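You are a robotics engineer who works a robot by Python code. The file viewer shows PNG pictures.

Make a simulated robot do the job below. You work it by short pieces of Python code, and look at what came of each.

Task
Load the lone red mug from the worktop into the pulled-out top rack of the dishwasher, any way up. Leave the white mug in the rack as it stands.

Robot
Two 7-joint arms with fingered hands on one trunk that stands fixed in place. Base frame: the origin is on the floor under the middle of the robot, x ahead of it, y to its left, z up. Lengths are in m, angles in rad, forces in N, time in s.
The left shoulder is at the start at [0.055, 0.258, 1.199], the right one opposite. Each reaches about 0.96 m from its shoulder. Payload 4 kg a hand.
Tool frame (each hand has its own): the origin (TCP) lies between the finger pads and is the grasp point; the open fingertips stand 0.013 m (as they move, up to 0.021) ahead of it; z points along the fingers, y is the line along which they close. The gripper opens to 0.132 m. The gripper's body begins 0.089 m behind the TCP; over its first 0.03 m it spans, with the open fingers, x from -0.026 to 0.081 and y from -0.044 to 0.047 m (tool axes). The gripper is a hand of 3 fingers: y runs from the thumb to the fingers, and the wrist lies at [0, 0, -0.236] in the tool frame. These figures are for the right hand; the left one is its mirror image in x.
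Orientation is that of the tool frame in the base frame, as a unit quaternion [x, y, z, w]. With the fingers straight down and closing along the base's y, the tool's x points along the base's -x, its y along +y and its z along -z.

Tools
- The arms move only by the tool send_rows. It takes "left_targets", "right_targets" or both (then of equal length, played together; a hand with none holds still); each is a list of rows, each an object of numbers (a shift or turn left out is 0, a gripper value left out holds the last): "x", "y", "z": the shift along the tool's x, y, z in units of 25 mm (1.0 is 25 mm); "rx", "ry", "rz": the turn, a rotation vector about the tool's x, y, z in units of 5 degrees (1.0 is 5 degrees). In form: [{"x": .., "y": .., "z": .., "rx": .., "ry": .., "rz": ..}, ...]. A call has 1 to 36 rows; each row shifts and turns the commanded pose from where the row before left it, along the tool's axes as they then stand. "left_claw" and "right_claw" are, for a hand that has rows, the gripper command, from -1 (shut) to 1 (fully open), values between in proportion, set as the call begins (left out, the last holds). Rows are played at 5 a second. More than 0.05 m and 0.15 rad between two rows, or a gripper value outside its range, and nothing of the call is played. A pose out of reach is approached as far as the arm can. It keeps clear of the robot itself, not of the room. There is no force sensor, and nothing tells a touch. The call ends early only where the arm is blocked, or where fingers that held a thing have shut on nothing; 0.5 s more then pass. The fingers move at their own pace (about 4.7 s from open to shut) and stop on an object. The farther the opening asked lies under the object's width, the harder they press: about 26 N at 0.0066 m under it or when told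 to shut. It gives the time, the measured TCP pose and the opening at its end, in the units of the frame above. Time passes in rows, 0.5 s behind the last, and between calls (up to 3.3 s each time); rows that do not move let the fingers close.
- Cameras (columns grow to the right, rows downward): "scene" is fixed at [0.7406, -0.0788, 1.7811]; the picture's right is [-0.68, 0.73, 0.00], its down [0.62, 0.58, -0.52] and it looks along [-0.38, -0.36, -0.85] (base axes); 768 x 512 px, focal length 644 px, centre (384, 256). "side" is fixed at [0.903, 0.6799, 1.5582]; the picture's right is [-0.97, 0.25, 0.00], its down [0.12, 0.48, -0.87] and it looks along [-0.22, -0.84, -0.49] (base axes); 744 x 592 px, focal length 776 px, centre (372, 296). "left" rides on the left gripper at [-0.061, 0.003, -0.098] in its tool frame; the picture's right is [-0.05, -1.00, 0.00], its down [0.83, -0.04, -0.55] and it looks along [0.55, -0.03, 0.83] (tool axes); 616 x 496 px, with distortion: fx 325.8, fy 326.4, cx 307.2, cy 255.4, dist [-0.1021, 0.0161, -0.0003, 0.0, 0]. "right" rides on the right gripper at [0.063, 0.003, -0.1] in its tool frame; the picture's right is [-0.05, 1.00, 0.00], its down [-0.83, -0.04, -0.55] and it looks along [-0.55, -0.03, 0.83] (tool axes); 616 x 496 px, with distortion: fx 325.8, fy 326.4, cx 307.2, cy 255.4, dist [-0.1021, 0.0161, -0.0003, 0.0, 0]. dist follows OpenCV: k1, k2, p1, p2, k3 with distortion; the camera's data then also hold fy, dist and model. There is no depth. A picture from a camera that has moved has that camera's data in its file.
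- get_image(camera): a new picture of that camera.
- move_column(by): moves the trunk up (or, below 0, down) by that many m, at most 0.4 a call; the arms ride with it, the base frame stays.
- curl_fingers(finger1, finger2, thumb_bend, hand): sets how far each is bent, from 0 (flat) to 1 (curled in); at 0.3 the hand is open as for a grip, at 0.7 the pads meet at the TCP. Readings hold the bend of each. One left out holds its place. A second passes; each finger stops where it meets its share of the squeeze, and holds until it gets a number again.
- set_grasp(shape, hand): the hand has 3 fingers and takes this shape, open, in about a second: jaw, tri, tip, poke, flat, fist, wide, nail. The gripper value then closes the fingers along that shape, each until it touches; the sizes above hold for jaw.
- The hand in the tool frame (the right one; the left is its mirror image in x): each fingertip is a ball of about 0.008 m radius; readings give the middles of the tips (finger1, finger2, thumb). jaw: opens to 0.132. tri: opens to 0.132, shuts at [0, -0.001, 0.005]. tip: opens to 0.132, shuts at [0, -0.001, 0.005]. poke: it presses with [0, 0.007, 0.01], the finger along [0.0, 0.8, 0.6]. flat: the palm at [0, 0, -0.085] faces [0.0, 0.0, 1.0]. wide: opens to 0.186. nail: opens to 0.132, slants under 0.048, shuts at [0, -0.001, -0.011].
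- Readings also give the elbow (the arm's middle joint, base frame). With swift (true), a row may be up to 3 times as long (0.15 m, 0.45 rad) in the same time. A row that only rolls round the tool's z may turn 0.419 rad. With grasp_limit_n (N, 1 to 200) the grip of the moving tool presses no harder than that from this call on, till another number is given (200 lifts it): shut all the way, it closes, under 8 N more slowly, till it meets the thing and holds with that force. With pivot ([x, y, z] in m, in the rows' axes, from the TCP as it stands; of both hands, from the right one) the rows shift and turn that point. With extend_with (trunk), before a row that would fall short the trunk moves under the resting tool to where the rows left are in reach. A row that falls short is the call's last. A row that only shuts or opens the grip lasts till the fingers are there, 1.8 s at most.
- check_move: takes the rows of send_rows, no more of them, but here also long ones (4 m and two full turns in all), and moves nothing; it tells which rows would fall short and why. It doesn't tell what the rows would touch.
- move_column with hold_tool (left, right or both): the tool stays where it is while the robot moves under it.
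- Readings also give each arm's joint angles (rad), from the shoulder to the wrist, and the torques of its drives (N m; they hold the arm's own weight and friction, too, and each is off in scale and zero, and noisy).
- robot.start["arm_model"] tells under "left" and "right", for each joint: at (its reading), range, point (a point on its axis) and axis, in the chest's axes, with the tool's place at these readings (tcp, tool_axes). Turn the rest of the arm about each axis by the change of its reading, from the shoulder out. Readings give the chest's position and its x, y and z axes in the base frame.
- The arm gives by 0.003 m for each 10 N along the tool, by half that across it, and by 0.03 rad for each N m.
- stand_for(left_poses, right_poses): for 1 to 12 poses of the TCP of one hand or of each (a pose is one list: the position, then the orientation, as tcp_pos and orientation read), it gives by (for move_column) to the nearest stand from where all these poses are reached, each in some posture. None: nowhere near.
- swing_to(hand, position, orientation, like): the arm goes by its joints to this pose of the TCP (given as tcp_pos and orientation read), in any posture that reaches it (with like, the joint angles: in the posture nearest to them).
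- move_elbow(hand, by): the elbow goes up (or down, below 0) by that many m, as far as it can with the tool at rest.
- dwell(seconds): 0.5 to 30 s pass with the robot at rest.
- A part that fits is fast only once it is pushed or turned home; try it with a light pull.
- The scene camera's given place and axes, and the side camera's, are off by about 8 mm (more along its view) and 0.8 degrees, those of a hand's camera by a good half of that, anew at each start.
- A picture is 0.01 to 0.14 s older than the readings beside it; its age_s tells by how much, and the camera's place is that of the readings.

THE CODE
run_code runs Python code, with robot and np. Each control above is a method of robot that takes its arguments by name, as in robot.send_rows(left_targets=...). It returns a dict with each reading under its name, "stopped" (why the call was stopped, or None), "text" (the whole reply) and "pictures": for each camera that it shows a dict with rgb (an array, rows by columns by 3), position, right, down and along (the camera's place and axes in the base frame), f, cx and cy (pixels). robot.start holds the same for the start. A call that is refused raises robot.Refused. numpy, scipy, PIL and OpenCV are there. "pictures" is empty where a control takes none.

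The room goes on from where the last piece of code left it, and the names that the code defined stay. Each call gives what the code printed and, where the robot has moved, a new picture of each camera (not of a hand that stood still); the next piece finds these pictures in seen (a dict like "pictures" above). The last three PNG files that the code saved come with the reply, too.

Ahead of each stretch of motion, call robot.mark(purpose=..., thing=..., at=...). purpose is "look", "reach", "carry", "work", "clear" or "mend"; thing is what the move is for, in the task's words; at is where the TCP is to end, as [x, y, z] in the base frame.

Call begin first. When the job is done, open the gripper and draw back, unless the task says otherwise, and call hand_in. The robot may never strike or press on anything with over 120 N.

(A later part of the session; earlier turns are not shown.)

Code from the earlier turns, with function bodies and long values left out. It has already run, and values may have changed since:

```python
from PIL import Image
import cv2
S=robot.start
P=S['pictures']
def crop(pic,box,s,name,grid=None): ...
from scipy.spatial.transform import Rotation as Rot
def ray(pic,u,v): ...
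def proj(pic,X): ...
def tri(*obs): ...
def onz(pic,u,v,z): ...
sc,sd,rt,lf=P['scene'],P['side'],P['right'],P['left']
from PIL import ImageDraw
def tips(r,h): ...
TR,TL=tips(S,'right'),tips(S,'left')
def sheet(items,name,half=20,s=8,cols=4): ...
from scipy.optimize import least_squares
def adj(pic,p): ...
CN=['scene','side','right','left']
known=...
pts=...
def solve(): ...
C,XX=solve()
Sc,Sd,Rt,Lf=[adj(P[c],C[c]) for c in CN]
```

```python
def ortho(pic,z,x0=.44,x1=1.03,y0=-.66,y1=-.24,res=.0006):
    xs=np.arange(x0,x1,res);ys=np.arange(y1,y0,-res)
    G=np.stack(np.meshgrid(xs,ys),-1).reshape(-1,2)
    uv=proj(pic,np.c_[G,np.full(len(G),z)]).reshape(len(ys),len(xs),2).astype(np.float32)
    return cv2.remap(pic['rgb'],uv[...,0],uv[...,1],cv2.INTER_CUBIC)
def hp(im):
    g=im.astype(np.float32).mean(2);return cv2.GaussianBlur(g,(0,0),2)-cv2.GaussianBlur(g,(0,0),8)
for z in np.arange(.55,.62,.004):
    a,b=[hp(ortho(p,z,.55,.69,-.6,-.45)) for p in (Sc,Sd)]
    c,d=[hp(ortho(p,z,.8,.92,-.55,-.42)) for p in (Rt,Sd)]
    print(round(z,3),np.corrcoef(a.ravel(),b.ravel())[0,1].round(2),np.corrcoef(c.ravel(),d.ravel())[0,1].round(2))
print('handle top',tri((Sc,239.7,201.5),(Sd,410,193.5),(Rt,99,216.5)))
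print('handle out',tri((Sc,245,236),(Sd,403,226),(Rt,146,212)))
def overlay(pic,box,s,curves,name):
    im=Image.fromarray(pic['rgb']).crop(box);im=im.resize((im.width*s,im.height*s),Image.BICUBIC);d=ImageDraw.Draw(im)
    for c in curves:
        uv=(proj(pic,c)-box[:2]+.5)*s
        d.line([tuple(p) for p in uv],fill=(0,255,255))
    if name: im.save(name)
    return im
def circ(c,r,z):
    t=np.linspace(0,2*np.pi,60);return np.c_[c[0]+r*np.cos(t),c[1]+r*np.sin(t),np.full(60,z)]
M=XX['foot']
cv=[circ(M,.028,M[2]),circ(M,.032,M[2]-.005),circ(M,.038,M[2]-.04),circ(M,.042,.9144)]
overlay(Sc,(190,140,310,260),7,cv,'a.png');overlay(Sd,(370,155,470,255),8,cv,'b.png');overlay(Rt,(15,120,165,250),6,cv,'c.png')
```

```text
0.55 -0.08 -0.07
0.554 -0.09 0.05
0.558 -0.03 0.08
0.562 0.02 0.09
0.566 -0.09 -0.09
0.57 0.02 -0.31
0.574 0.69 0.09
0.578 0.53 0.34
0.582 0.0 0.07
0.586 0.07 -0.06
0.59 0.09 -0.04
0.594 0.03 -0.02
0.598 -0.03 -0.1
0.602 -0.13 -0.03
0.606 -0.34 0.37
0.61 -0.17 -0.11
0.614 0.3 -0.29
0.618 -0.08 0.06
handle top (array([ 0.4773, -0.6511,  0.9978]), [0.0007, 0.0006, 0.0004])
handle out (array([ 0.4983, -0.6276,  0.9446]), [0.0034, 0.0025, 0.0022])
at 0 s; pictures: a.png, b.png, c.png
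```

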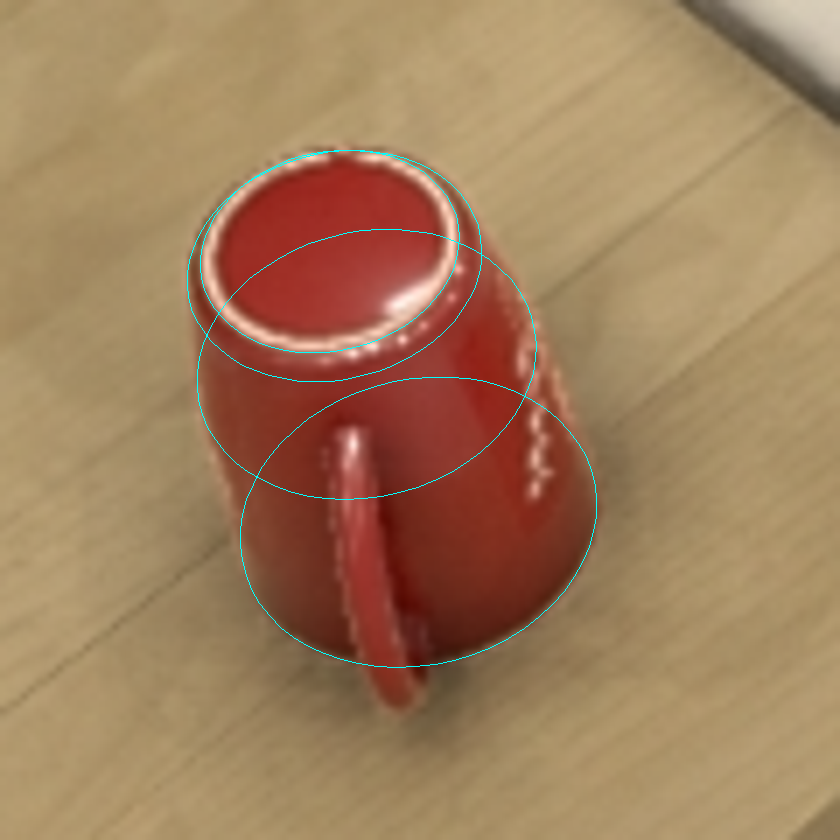

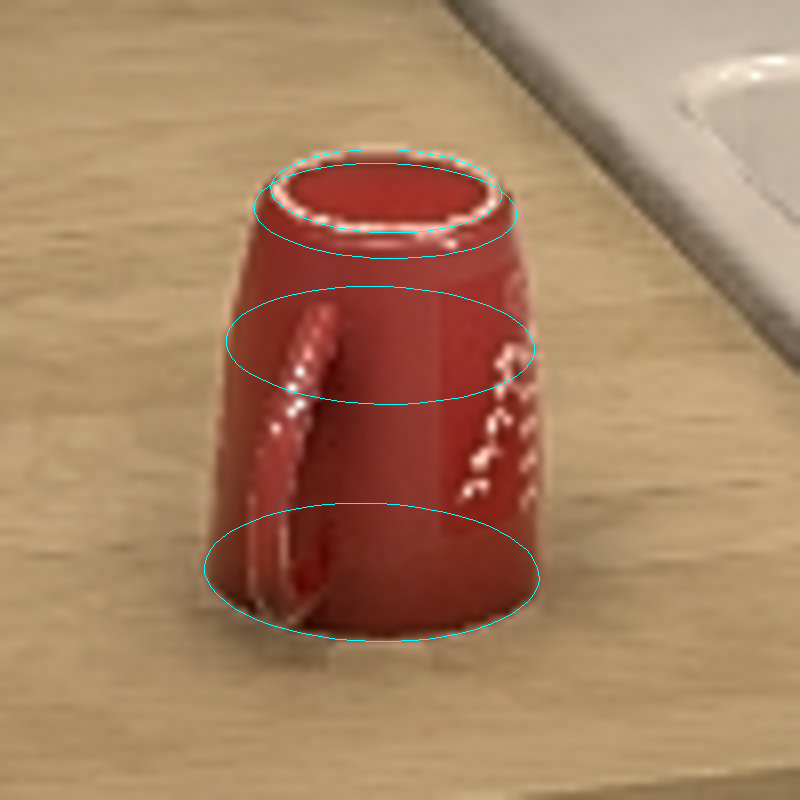

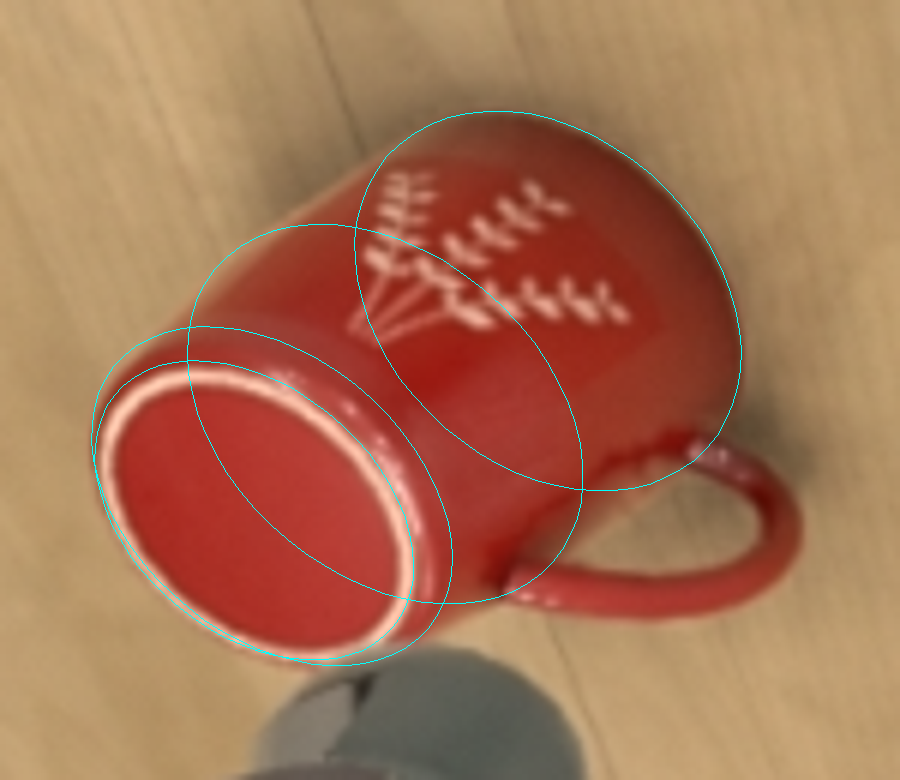

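```python
def orth_img(p,z,name,x0=.44,x1=1.03,y0=-.66,y1=-.24,res=.0005,gain=1.0):
    im=Image.fromarray(np.clip(ortho(p,z,x0,x1,y0,y1,res)*gain,0,255).astype(np.uint8));d=ImageDraw.Draw(im)
    for x in np.arange(np.ceil(x0*20)/20,x1,.05):
        X=(x-x0)/res;d.line([(X,0),(X,12)],fill=(0,255,255));d.text((X+2,12),'%.2f'%x,fill=(0,255,255))
    for y in np.arange(np.ceil(y0*20)/20,y1,.05):
        Y=(y1-y)/res;d.line([(0,Y),(12,Y)],fill=(0,255,255));d.text((14,Y-4),'%.2f'%y,fill=(0,255,255))
    im.save(name)
orth_img(Sc,.576,'a.png',gain=1.4);orth_img(Sd,.576,'b.png',gain=1.6);orth_img(Rt,.576,'c.png')
for u,v in [(306.5,194.5),(329.5,193.5),(352,192.5),(310,252.5),(331,252)]: print(onz(Rt,u,v,.576))
for u,v in [(352.5,452),(346,433),(339.7,416),(263,467)]: print(onz(Sd,u,v,.576))
```

```text
[ 0.6474 -0.4308  0.576 ]
[ 0.6476 -0.3755  0.576 ]
[ 0.6475 -0.3214  0.576 ]
[ 0.8142 -0.4295  0.576 ]
[ 0.8155 -0.3732  0.576 ]
[ 0.6474 -0.4298  0.576 ]
[ 0.6466 -0.4873  0.576 ]
[ 0.6468 -0.5422  0.576 ]
[ 0.8175 -0.4306  0.576 ]
at 0 s; pictures: a.png, b.png, c.png
```

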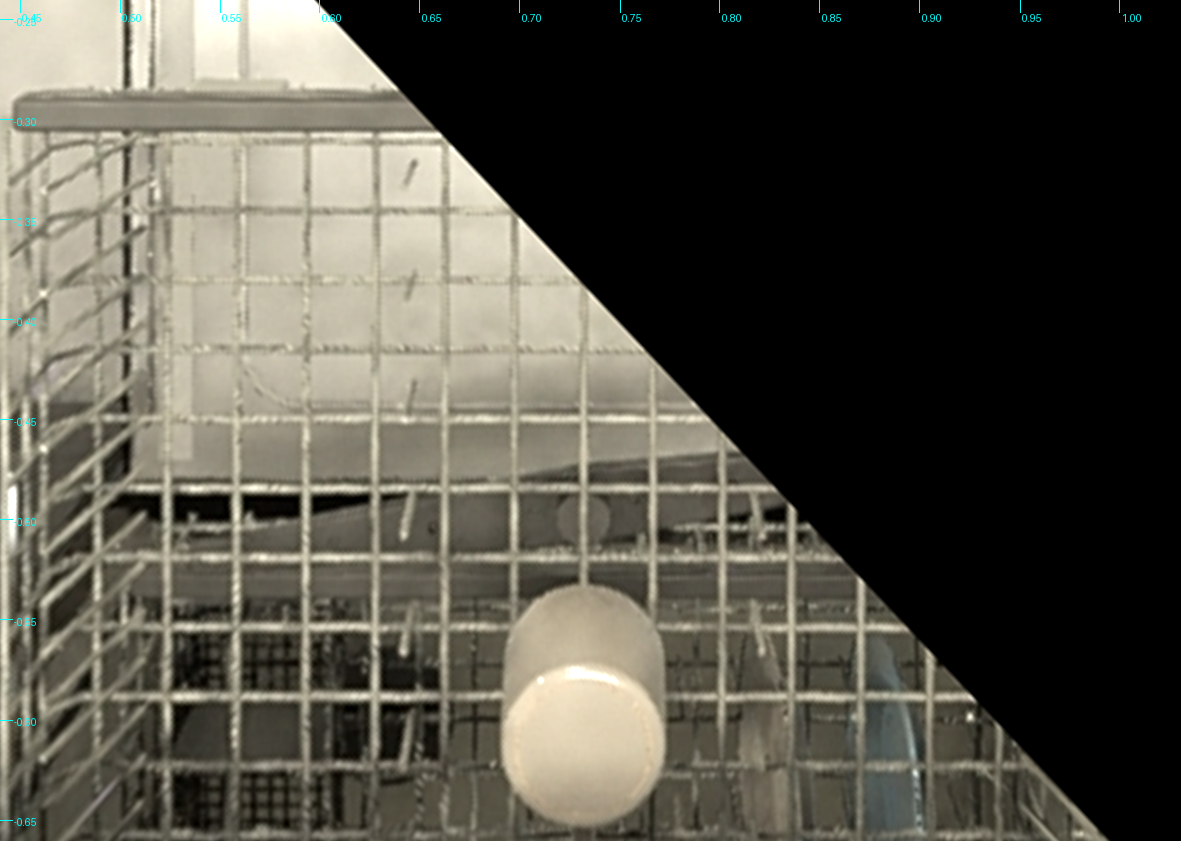

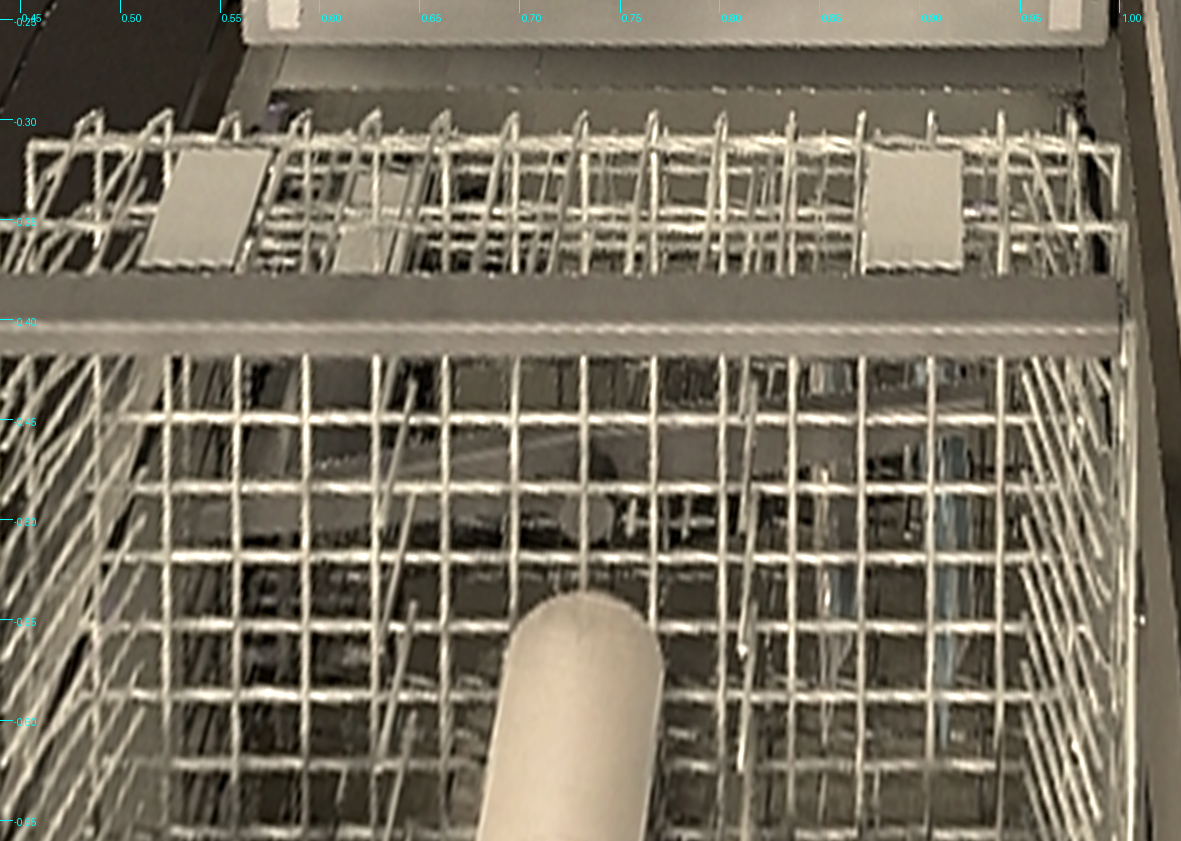

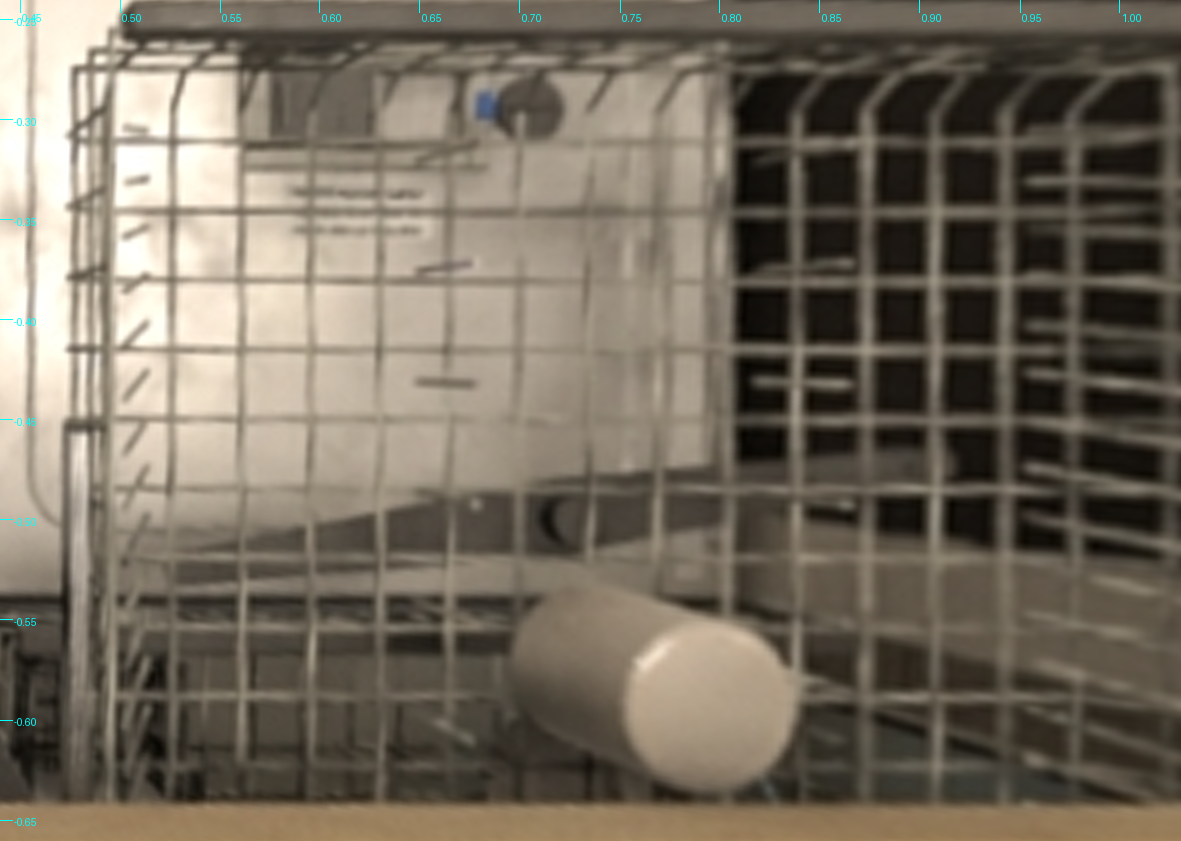

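```python
R0=Rot.from_quat([0,1,0,0])
def Rz(deg): return Rot.from_euler('z',deg,degrees=True)*R0
def rows_from(p,R,poses):
    rows=[];p=np.array(p,float)
    for q,Q in poses:
        d=R.inv().apply(np.array(q)-p)/.025;w=(R.inv()*Q).as_rotvec(degrees=True)/5
        rows.append({k:float(v) for k,v in zip(['x','y','z','rx','ry','rz'],np.r_[d,w])});p=np.array(q,float);R=Q
    return rows
def bez(*c,n=100):
    from math import comb
    t=np.linspace(0,1,n)[:,None];k=len(c)-1
    return sum(comb(k,i)*t**i*(1-t)**(k-i)*np.array(c[i],float) for i in range(k+1))
def timed(path,Ra,Rb,n,rs=(0,1),a=2,b=2):
    from scipy.special import betainc
    L=np.r_[0,np.cumsum(np.linalg.norm(np.diff(path,axis=0),axis=1))];out=[]
    w=(Rb*Ra.inv()).as_rotvec()
    for t in np.arange(1,n+1)/n:
        s=betainc(a,b,t);u=np.clip((s-rs[0])/(rs[1]-rs[0]),0,1);u=.5*u+.5*u*u*(3-2*u)
        out.append((np.array([np.interp(s*L[-1],L,path[:,i]) for i in range(3)]),Rot.from_rotvec(w*u)*Ra))
    return out
def cur(r): return np.array(r['right_tcp_pos']),Rot.from_quat(r['right_orientation'])
def show(r):
    for k in ['stopped','time_s','right_tcp_pos','right_orientation','right_opening','right_bend','right_fingertips','right_joint angles','right_joint torques','right_elbow','chest position']: print(k,r.get(k))
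p0,Rs=cur(S);RG=Rz(50)
G=np.array([M[0],M[1],.960])
path=np.r_[bez(p0,[p0[0]+.03,p0[1]-.12,1.2],[G[0],G[1],1.17],[G[0],G[1],1.06]),bez([G[0],G[1],1.06],G)]
poses=timed(path,Rs,RG,24,rs=(0,.72),a=2,b=2.6)
rows1=rows_from(p0,Rs,poses)
print(np.array([list(r.values()) for r in rows1]).round(2))
print(robot.check_move(right_targets=rows1)['text'])
D=np.array([.577,-.414,.578+G[2]-.9144])
print(robot.check_move(right_targets=rows_from(p0,Rs,[([G[0],G[1],1.06],RG),(G,RG),(G+[0,0,.06],RG),([D[0],D[1],1.0],RG),([D[0],D[1],.8],RG),(D,RG)]))['text'])
```

```text
[[-0.03 -0.13  0.01  0.    0.   -0.06]
 [-0.09 -0.36  0.04  0.    0.   -0.18]
 [-0.13 -0.57  0.07  0.    0.   -0.32]
 [-0.15 -0.74  0.1   0.    0.   -0.5 ]
 [-0.13 -0.88  0.14  0.    0.   -0.69]
 [-0.09 -0.99  0.19  0.    0.   -0.88]
 [-0.01 -1.06  0.25  0.    0.   -1.04]
 [ 0.09 -1.1   0.33  0.    0.   -1.15]
 [ 0.2  -1.08  0.43  0.    0.   -1.19]
 [ 0.3  -1.    0.56  0.    0.   -1.15]
 [ 0.35 -0.85  0.71  0.    0.   -1.04]
 [ 0.33 -0.64  0.87  0.    0.   -0.87]
 [ 0.24 -0.39  0.97  0.    0.   -0.66]
 [ 0.11 -0.16  0.98  0.    0.   -0.29]
 [ 0.01 -0.02  0.92  0.    0.    0.  ]
 [ 0.    0.    0.82  0.    0.    0.  ]
 [-0.   -0.    0.72  0.    0.    0.  ]
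 [-0.    0.    0.6   0.    0.    0.  ]
 [-0.    0.    0.49  0.    0.    0.  ]
 [-0.    0.    0.37  0.    0.    0.  ]
 [-0.    0.    0.26  0.    0.    0.  ]
 [-0.    0.    0.16  0.    0.    0.  ]
 [-0.    0.    0.08  0.    0.    0.  ]
 [-0.    0.    0.02  0.    0.    0.  ]]
every row is in reach
right fingertips at the last pose, as now bent (base frame): [[0.388, -0.641, 0.957], [0.404, -0.623, 0.957], [0.51, -0.728, 0.958]]
right hand would fall short: row 6 (row 6: joint 1, 2 at its end (1 is at the shoulder); short by 0.09 m and 0.0 rad; another posture of the arm reaches the last pose; with extend_with the robot looks for a place from which the rows are in reach)
right fingertips at the last pose, as now bent (base frame): [[0.512, -0.377, 0.619], [0.527, -0.358, 0.619], [0.633, -0.463, 0.621]]
at 0 s; pictures: scene, side
```

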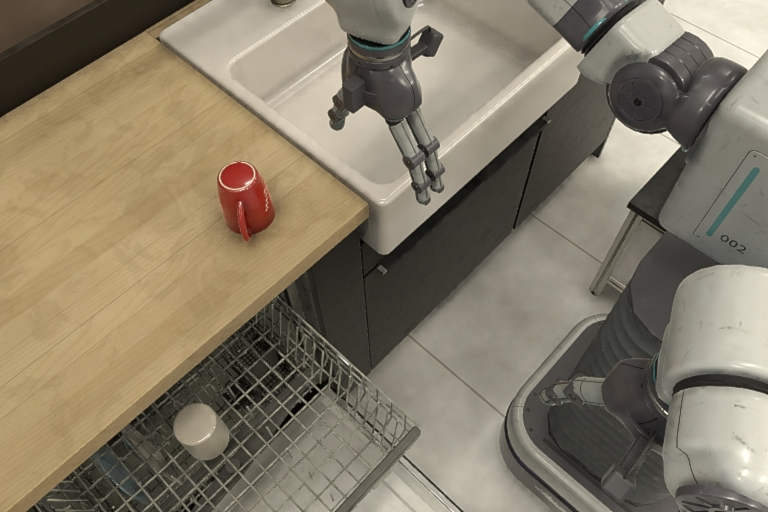

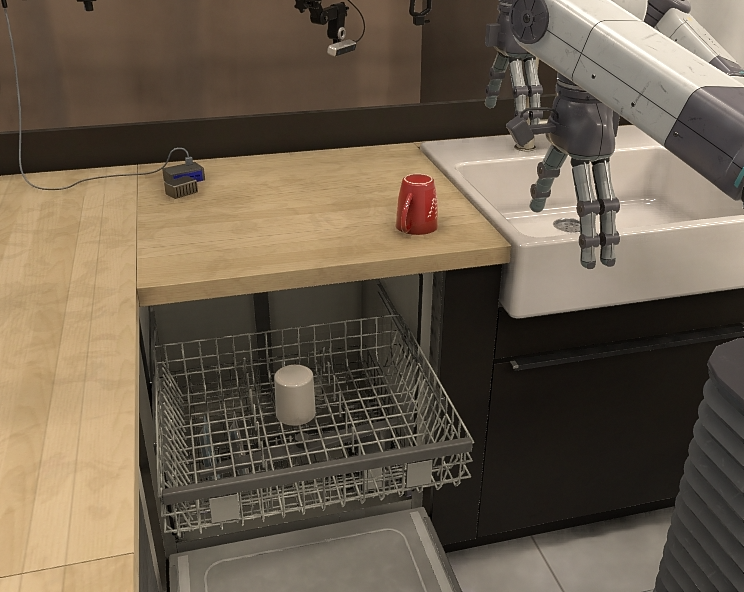

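```python
AM=S['arm_model']['right']
def fk(q,cp=None,ca=None):
    cp=np.array(S['chest position'] if cp is None else cp);ca=np.array(S['chest axes'] if ca is None else ca).T
    Rr=np.eye(3);t=np.zeros(3);J=[]
    for qi,a,p,ax in zip(q,AM['at'],AM['point'],AM['axis']):
        p=np.array(p);J.append(Rr@p+t)
        Ri=Rot.from_rotvec(np.array(ax)*(qi-a)).as_matrix()
        t=Rr@(p-Ri@p)+t;Rr=Rr@Ri
    return cp+ca@(Rr@np.array(AM['tcp'])+t),Rot.from_matrix(ca@Rr@np.array(AM['tool_axes']).T),cp+np.array(J)@ca.T
q0=np.array(S['right_joint angles']);print(fk(q0)[0],fk(q0)[1].as_quat())
lo,hi=np.array(AM['range']).T
def ik(p,R,q,cp=None,ca=None):
    def f(x):
        a,b,_=fk(x,cp,ca);return np.r_[(a-p)*100,(b*R.inv()).as_rotvec()*30,(x-q)*.3]
    s=least_squares(f,np.clip(q,lo+.03,hi-.03),bounds=(lo+.02,hi-.02));return s.x,np.linalg.norm(s.fun[:3])/100
q=q0
pp=poses+[(x,RG) for x in bez(G,G+[0,0,.06],n=4)]+[(x,RG) for x in bez(G+[0,0,.06],[D[0],D[1],1.0],n=12)]+[(x,RG) for x in bez([D[0],D[1],1.0],D,n=20)]
for i,(p,R) in enumerate(pp):
    q,e=ik(p,R,q)
    if i%3==2: print(p.round(3),q.round(2),round(e,3),fk(q)[2][3].round(2))
print(robot.stand_for(right_poses=[list(G)+list(RG.as_quat()),list(D)+list(RG.as_quat())])['text'])
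```

```text
[ 0.3880645  -0.42712725  1.21662452] [ 1.36911083e-03  9.99998520e-01 -1.47840171e-04  1.03098581e-03]
[ 0.399 -0.455  1.21 ] [ 0.27  1.89  0.26  1.74 -1.17  1.89  1.77] 0.0 [ 0.07 -0.58  1.32]
[ 0.415 -0.519  1.199] [ 0.27  1.84  0.23  1.59 -1.28  1.91  1.43] 0.0 [ 0.07 -0.58  1.3 ]
[ 0.434 -0.598  1.173] [ 0.2   1.82  0.21  1.39 -1.36  1.87  0.91] 0.0 [ 0.08 -0.59  1.29]
[ 0.45  -0.663  1.12 ] [ 0.06  1.8   0.2   1.22 -1.39  1.76  0.48] 0.0 [ 0.09 -0.59  1.28]
[ 0.454 -0.68   1.048] [ 0.01  1.72  0.16  1.22 -1.45  1.65  0.37] 0.0 [ 0.09 -0.59  1.25]
[ 0.454 -0.68   0.994] [-0.01  1.65  0.12  1.25 -1.49  1.58  0.38] 0.0 [ 0.09 -0.6   1.23]
[ 0.454 -0.68   0.966] [-0.05  1.63  0.11  1.25 -1.49  1.52  0.38] 0.0 [ 0.09 -0.6   1.22]
[ 0.454 -0.68   0.96 ] [-0.07  1.64  0.11  1.25 -1.48  1.5   0.38] 0.0 [ 0.09 -0.6   1.22]
[ 0.454 -0.68   1.   ] [ 0.    1.65  0.12  1.24 -1.49  1.59  0.38] 0.0 [ 0.09 -0.6   1.23]
[ 0.465 -0.656  1.018] [-0.07  1.73  0.16  1.28 -1.41  1.57  0.44] 0.0 [ 0.1  -0.59  1.25]
[ 0.499 -0.583  1.013] [-0.28  1.87  0.25  1.39 -1.26  1.44  0.59] 0.0 [ 0.13 -0.58  1.29]
[ 0.532 -0.511  1.007] [-0.46  2.03  0.34  1.44 -1.15  1.34  0.73] 0.0 [ 0.17 -0.56  1.32]
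[ 0.566 -0.438  1.002] [-0.6   2.19  0.43  1.44 -1.05  1.26  0.84] 0.0 [ 0.22 -0.53  1.34]
[ 0.577 -0.414  0.98 ] [-0.67  2.25  0.45  1.44 -1.03  1.21  0.88] 0.0 [ 0.24 -0.51  1.33]
[ 0.577 -0.414  0.921] [-0.79  2.26  0.45  1.43 -1.04  1.09  0.88] 0.0 [ 0.25 -0.51  1.31]
[ 0.577 -0.414  0.861] [-0.92  2.28  0.45  1.39 -1.04  0.98  0.87] 0.0 [ 0.27 -0.51  1.29]
[ 0.577 -0.414  0.802] [-1.06  2.31  0.47  1.33 -1.02  0.88  0.86] 0.0 [ 0.29 -0.5   1.26]
[ 0.577 -0.414  0.742] [-1.13  2.48  0.24  1.28 -0.71  0.68  0.71] 0.0 [ 0.32 -0.46  1.25]
[ 0.577 -0.414  0.683] [-1.13  2.55  0.08  1.36 -0.47  0.47  0.56] 0.033 [ 0.33 -0.45  1.25]
[ 0.577 -0.414  0.624] [-1.13  2.55  0.    1.45 -0.33  0.32  0.43] 0.078 [ 0.33 -0.45  1.25]
by: -0.1
at 0 s; pictures: scene, side
```

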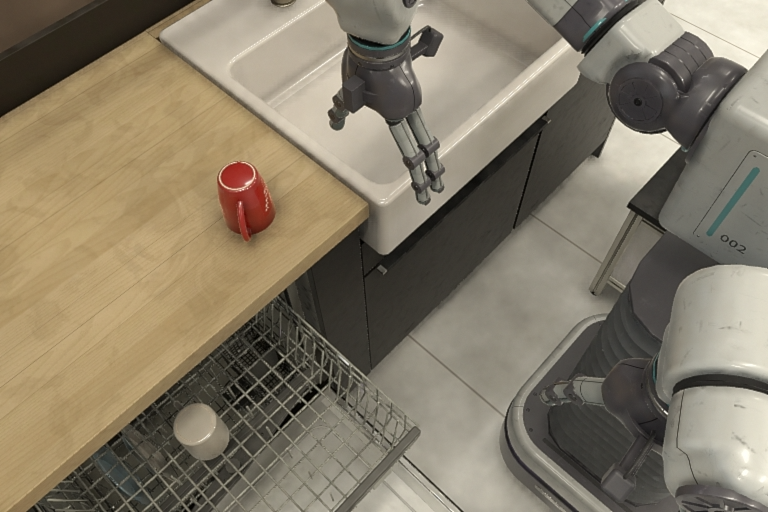

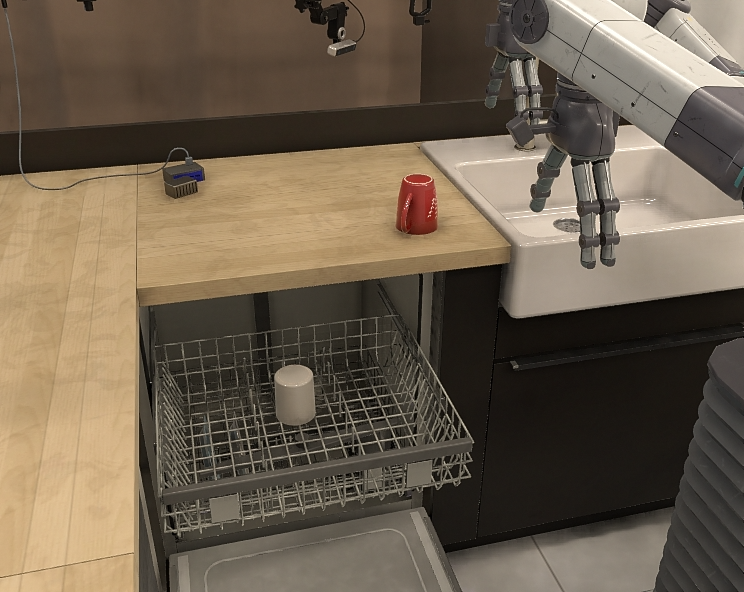

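```python
robot.mark(purpose="reach",thing="red mug",at=[float(v) for v in G])
r=robot.send_rows(right_targets=rows1,right_claw=1);show(r)
```

```text
stopped None
time_s 5.3
right_tcp_pos [0.4564, -0.6809, 0.9592]
right_orientation [-0.422, 0.907, 0.002, -0.003]
right_opening 0.1318
right_bend [0.32, 0.3, 0.3]
right_fingertips [[0.011, 0.0698, 0.0069], [-0.0116, 0.0739, 0.005], [0.0002, -0.0746, 0.0039]]
right_joint angles [0.037, 1.714, -0.08, 1.262, -1.382, 1.447, 0.379]
right_joint torques [8.16, 18.58, 8.28, -1.75, 0.28, -0.6, -0.22]
right_elbow [0.0904, -0.5966, 1.2417]
chest position [0.0205, -0.0017, 1.2029]
at 5 s; pictures: scene, right, side
```

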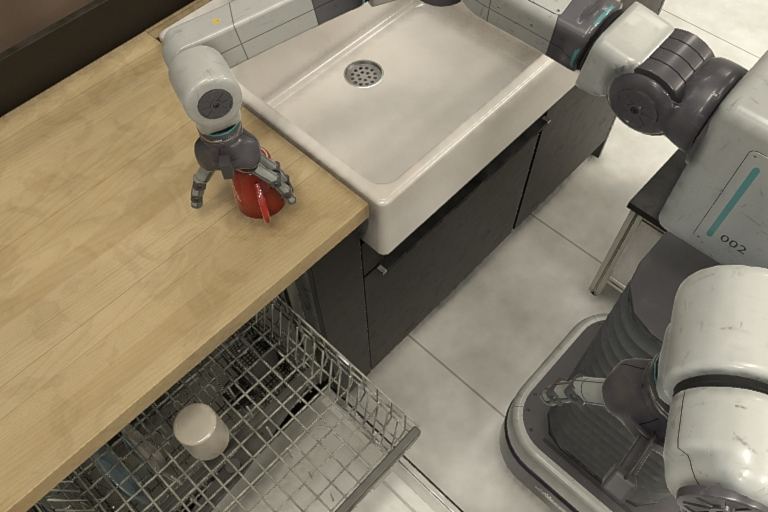

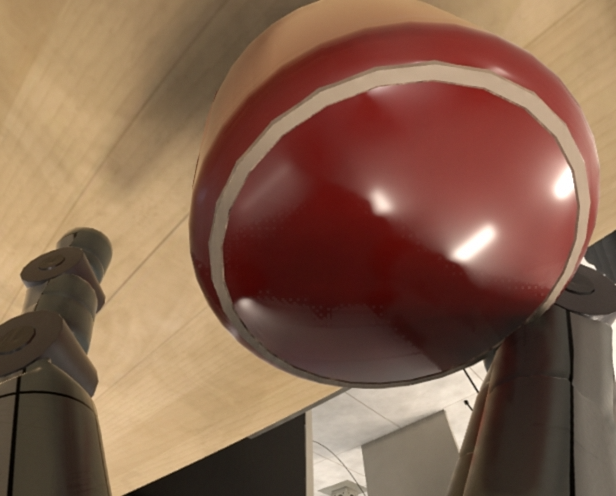

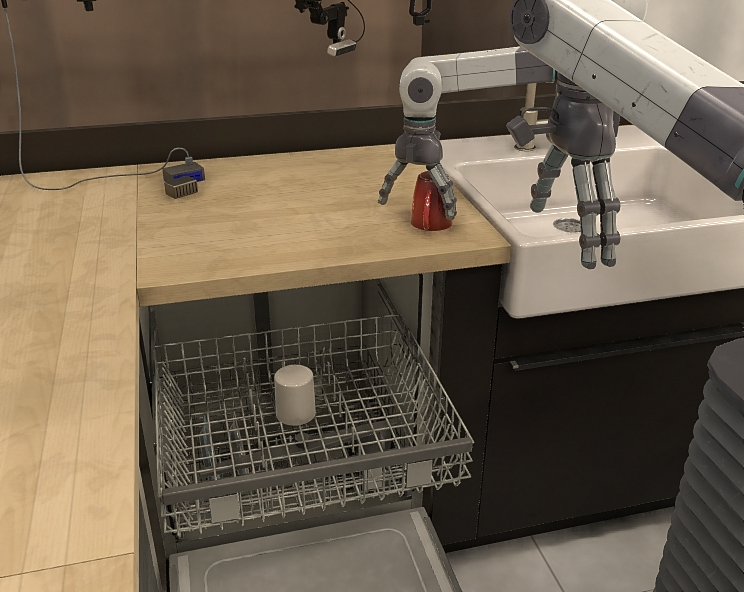

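```python
r1=r;V1=seen
def A(v): return adj(v['scene'],C['scene']),adj(v['side'],C['side']),adj(v['right'],C['right'])
s1,d1,h1=A(V1)
crop(s1,(175,110,315,240),7,'a.png',10);crop(d1,(370,130,475,245),8,'b.png',10);crop(h1,(0,0,616,496),2,'c.png',50)
print(h1['position'],h1['along'],V1['right']['age_s'])
print(r['text'])
```

```text
[ 0.4118619  -0.71928677  1.05229067] [ 0.36709792  0.41385559 -0.83296678] 0.032
time_s: 5.3
left_tcp_pos: [0.4878, -0.0436, 1.1971]
left_orientation: [0.001, 1.0, 0.0, -0.001]
left_opening: 0.1319
left_shape: jaw
left_bend: [0.3, 0.3, 0.3]
left_fingertips: [[-0.0122, 0.0735, 0.0046], [0.0118, 0.0733, 0.0047], [0.0002, -0.0744, 0.0039]]
left_joint angles: [2.018, 0.197, -1.368, 1.29, -1.34, 1.899, -0.41]
left_joint torques: [21.68, 2.59, 9.38, 0.55, 0.85, 0.11, 0.03]
left_elbow: [0.3756, 0.2953, 1.3117]
right_tcp_pos: [0.4564, -0.6809, 0.9592]
right_orientation: [-0.422, 0.907, 0.002, -0.003]
right_opening: 0.1318
right_shape: jaw
right_bend: [0.32, 0.3, 0.3]
right_fingertips: [[0.011, 0.0698, 0.0069], [-0.0116, 0.0739, 0.005], [0.0002, -0.0746, 0.0039]]
right_joint angles: [0.037, 1.714, -0.08, 1.262, -1.382, 1.447, 0.379]
right_joint torques: [8.16, 18.58, 8.28, -1.75, 0.28, -0.6, -0.22]
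right_elbow: [0.0904, -0.5966, 1.2417]
right joints allow a turn about the tool's z of: [2.618, -3.316]
trunk travel left (down, up): [-0.232, 0.23]
chest position: [0.0205, -0.0017, 1.2029]
chest axes: [[0.9902, 0.0003, -0.1395], [0.0, 1.0, 0.0017], [0.1395, -0.0017, 0.9902]]
at 5 s; pictures: a.png, b.png, c.png
```

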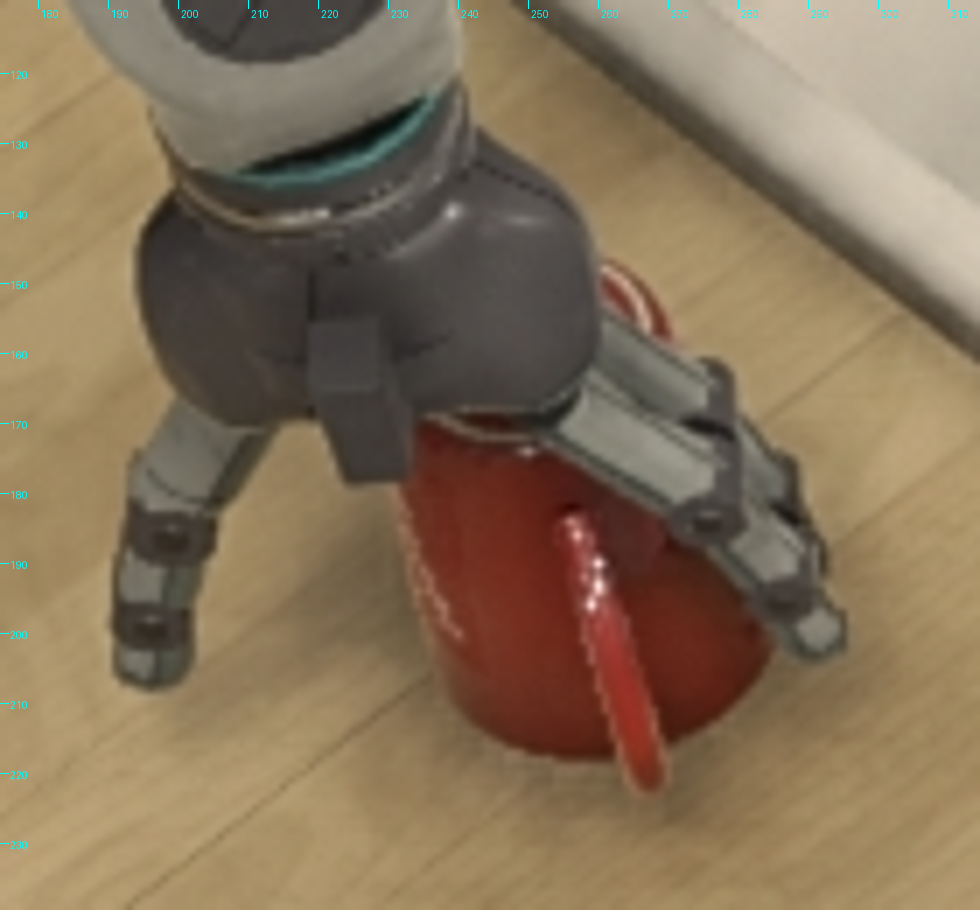

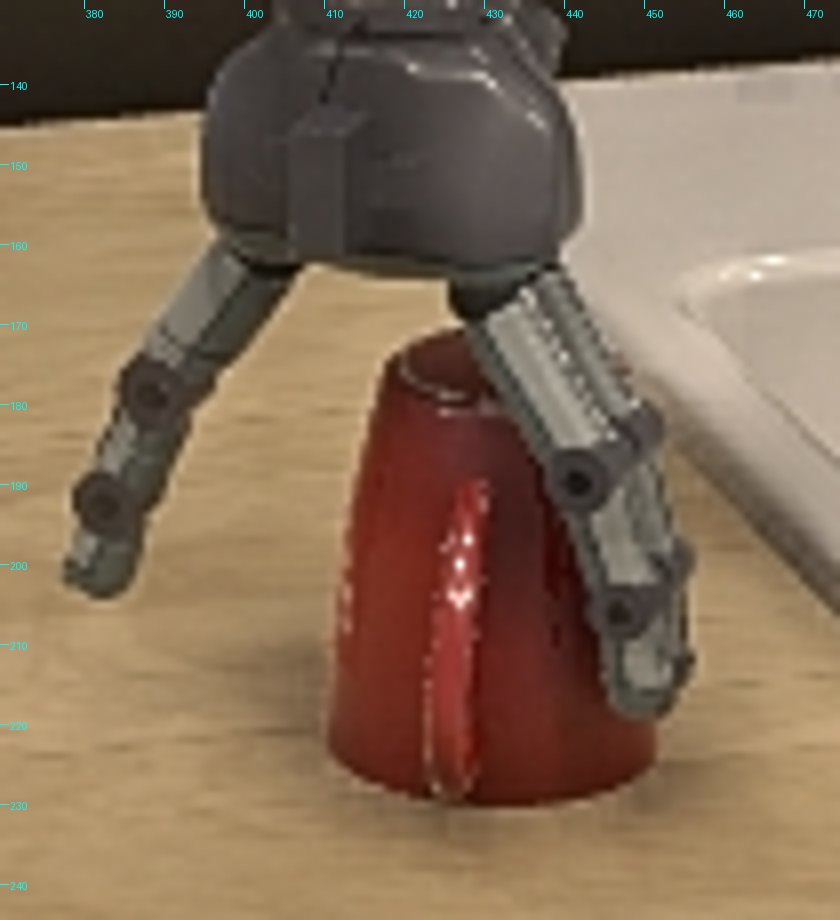

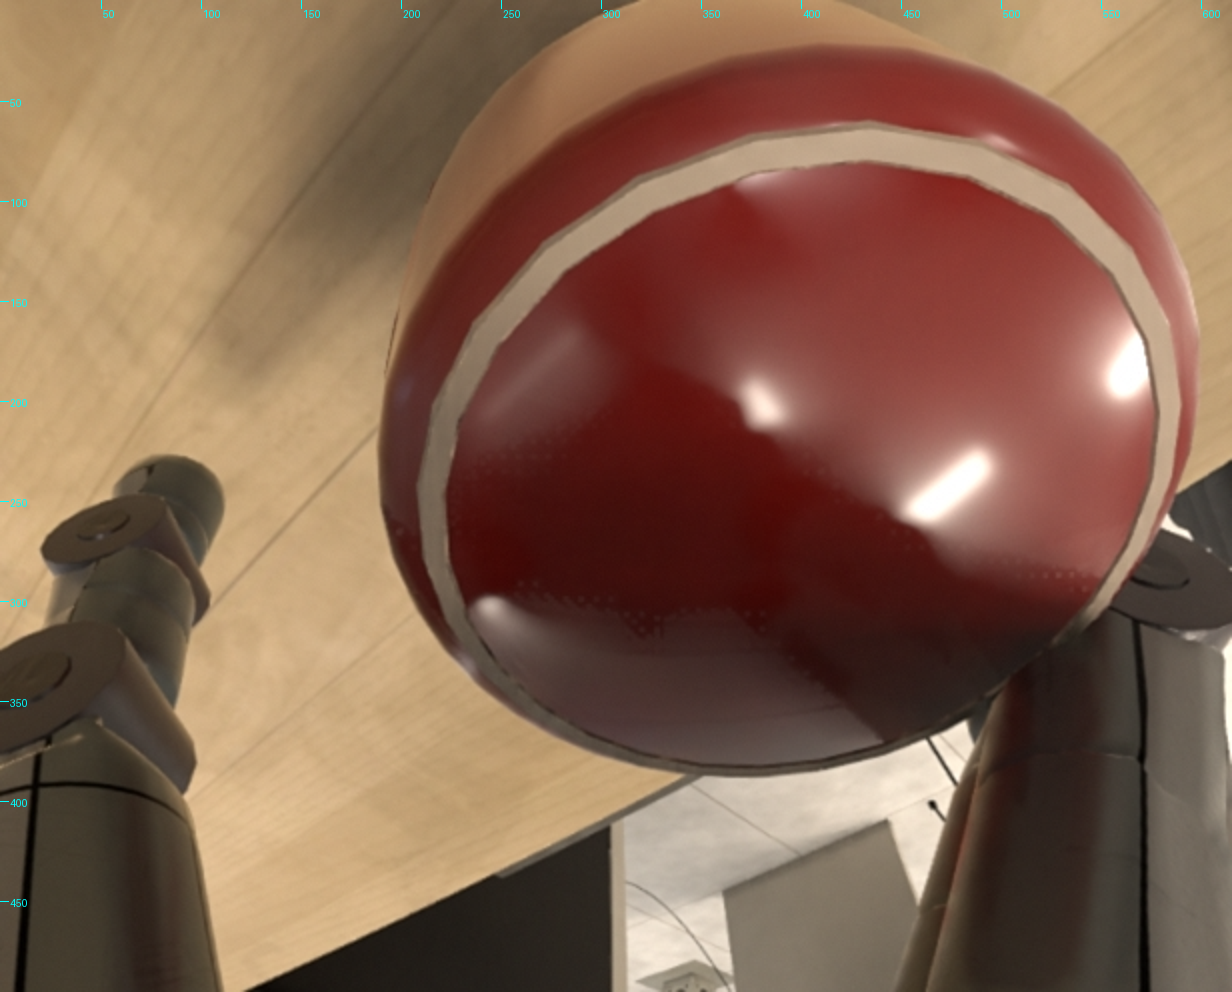

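```python
ring=np.array([(868,122),(985,140),(1072,188),(1134,250),(1169,325),(1180,405),(1168,485),(1140,560),(735,772),(640,760),(560,730),(480,675),(445,625),(424,565),(417,490),(432,405),(472,322),(543,244),(640,176),(752,135)])/2-.5
def fitring(h,pts_,c0,rad=None,tilt=False):
    rays=[ray(h,*p) for p in pts_]
    def f(x):
        n=np.array([x[4],x[5],1]);n/=np.linalg.norm(n);o=[]
        for O,d in rays:
            X=O+d*((x[:3]-O)@n)/(d@n);o.append((np.linalg.norm(X-x[:3])-x[3])/.0003)
        o+=[(x[3]-rad)/.00001] if rad else [(x[2]-c0[2])/.00001]
        if not tilt: o+=[x[4]*1e4,x[5]*1e4]
        return o
    s=least_squares(f,np.r_[c0,rad or .028,0,0],x_scale=.01);return s.x.round(4),round(s.cost,1)
for kw in [{},{'rad':.0275},{'rad':.0275,'tilt':True}]: print(fitring(h1,ring,[.42,-.69,1.0156],**kw))
M1=fitring(h1,ring,[.42,-.69,1.0156],rad=.0275)[0][:3]
print('handle',tri((s1,256,183.5),(d1,429,190.5)),tri((s1,266.5,218),(d1,425.5,222)))
def mugc(M,z0=None):
    z0=M[2]-.1012 if z0 is None else z0
    return [circ(M,.0275,z0+.1012),circ(M,.039,z0+.061),circ(M,.042,z0)]
T=tips(r1,'right');cv=mugc(M1,.9144)+[circ(t,.008,t[2]) for t in T]
overlay(s1,(175,110,315,240),7,cv,'a.png');overlay(d1,(370,130,475,245),8,cv,'b.png')
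p,R=cur(r1);print(R.inv().apply(M1-p))
```

```text
(array([ 0.4205, -0.6897,  1.0156,  0.0269,  0.    ,  0.    ]), np.float64(6.6))
(array([ 0.4207, -0.689 ,  1.0148,  0.0275,  0.    ,  0.    ]), np.float64(6.9))
(array([ 0.421 , -0.689 ,  1.015 ,  0.0275,  0.0195,  0.0128]), np.float64(3.0))
handle (array([ 0.4367, -0.6598,  0.9965]), [0.0001, 0.0001]) (array([ 0.4499, -0.6339,  0.9424]), [0.0, 0.0])
[ 0.0293983   0.02243295 -0.05535308]
at 5 s; pictures: a.png, b.png
```

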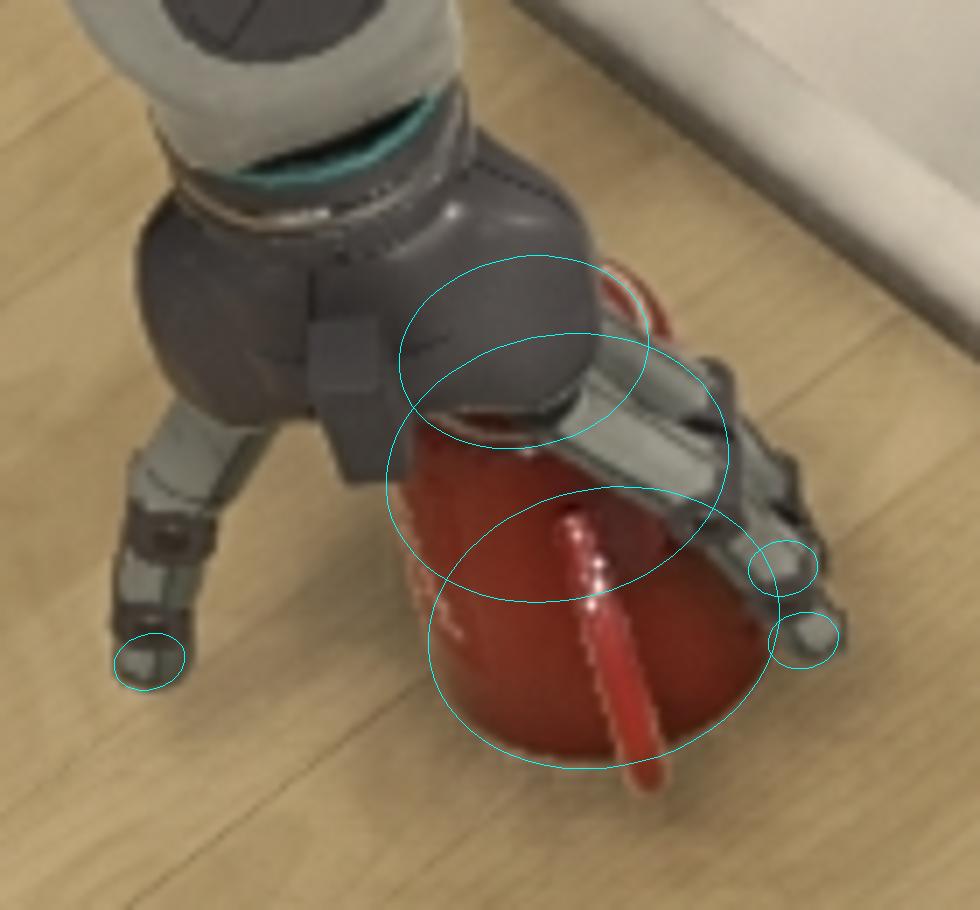

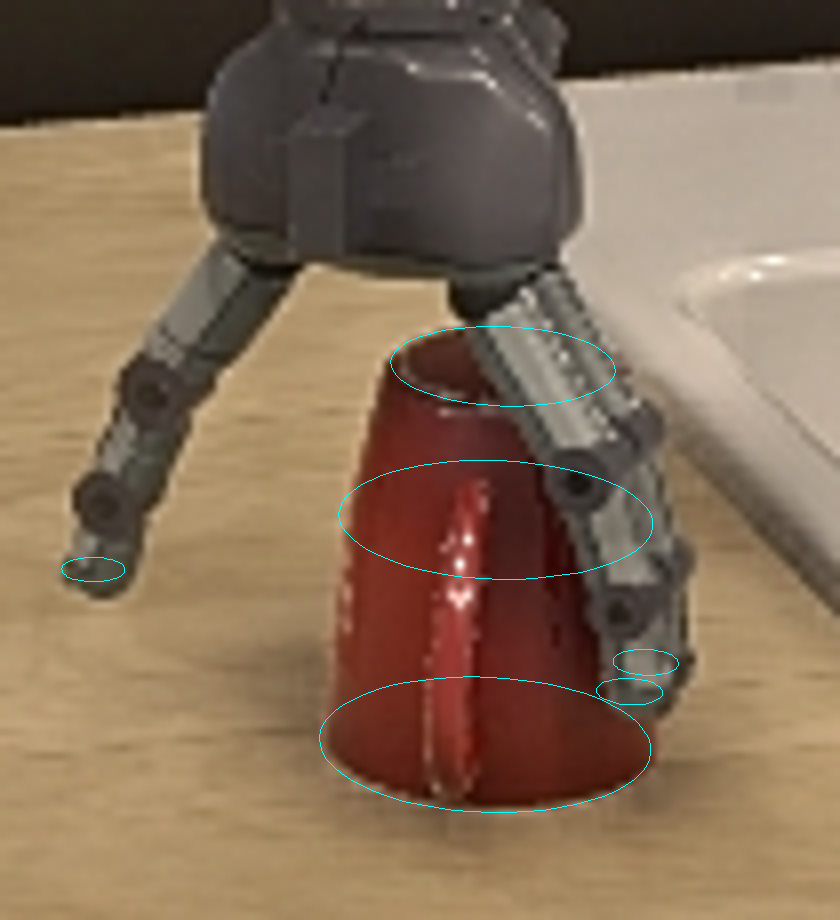

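```python
p,R=cur(r1)
G1=p+RG.apply([.030,.0225,0])
path=bez(p,p+RG.apply([.006,.016,0]),G1)
rows=rows_from(p,RG,timed(path,RG,RG,7))
print(robot.check_move(right_targets=rows)['text'])
robot.mark(purpose="mend",thing="red mug",at=[float(v) for v in G1])
r2=robot.send_rows(right_targets=rows);show(r2)
```

```text
every row is in reach
right fingertips at the last pose, as now bent (base frame): [[0.355, -0.652, 0.955], [0.367, -0.631, 0.957], [0.473, -0.737, 0.958]]
stopped None
time_s 7.6
right_tcp_pos [0.4141, -0.6885, 0.9622]
right_orientation [-0.423, 0.906, 0.002, -0.002]
right_opening 0.1318
right_bend [0.3, 0.3, 0.3]
right_fingertips [[0.0127, 0.0731, 0.0067], [-0.0116, 0.0739, 0.005], [0.0002, -0.0746, 0.0039]]
right_joint angles [0.387, 1.868, -0.593, 1.374, -1.215, 1.316, 0.33]
right_joint torques [7.64, 19.15, 9.1, -2.66, 0.73, -0.05, -0.08]
right_elbow [0.0625, -0.5879, 1.2861]
chest position [0.02, -0.0028, 1.203]
at 8 s; pictures: scene, right, side
```

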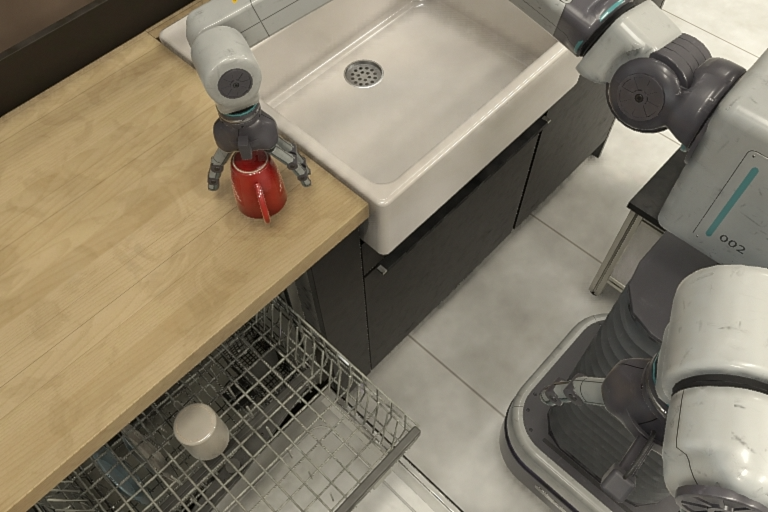

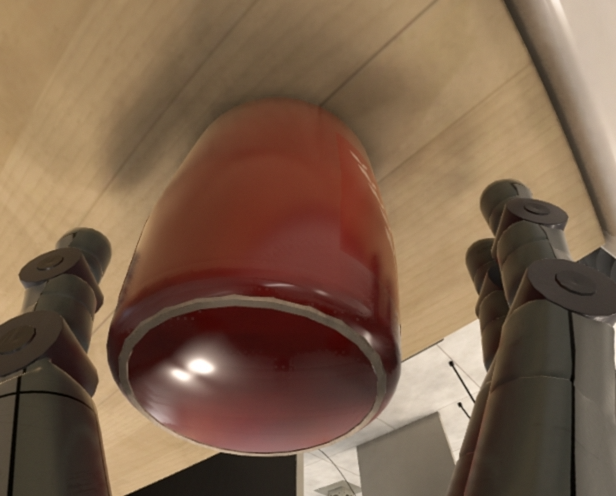

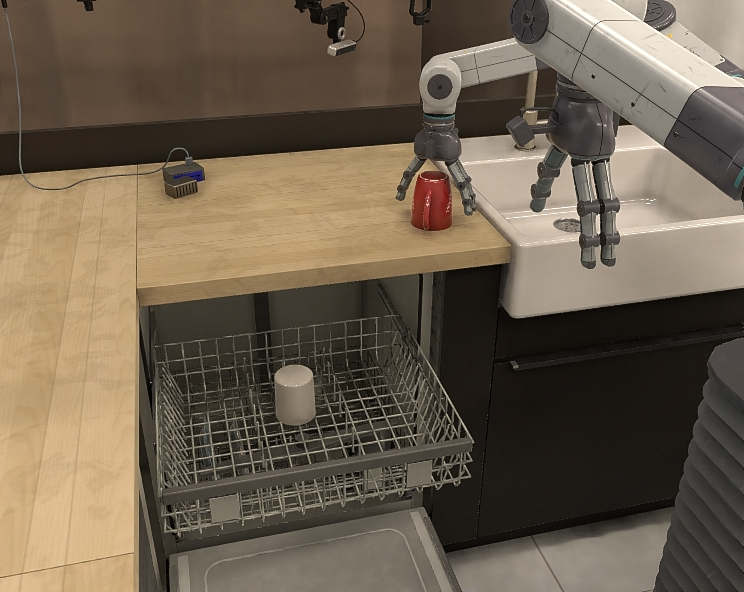

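```python
V2=seen;s2,d2,h2=A(V2)
ring=np.array([(238,294),(272,297),(305,304),(338,317),(366,338),(384,362),(387,388),(378,412),(118,358),(128,334),(150,316),(178,304),(207,297),(121,385),(140,412),(260,455)])
f=fitring(h2,ring,[.42,-.69,1.0156],rad=.0275);print(f)
p,R=cur(r2);print(R.inv().apply(f[0][:3]-p))
cv=mugc(f[0][:3]);overlay(h2,(0,0,616,496),2,cv,'a.png')
T=tips(r2,'right');cv+=[circ(t,.008,t[2]) for t in T]
overlay(s2,(190,110,330,240),7,cv,'b.png');overlay(d2,(385,130,490,245),8,cv,'c.png')
```

```text
(array([ 0.4204, -0.6898,  1.0167,  0.0275, -0.    ,  0.    ]), np.float64(1.2))
[-0.00294296 -0.00537473 -0.05453514]
at 8 s; pictures: a.png, b.png, c.png
```

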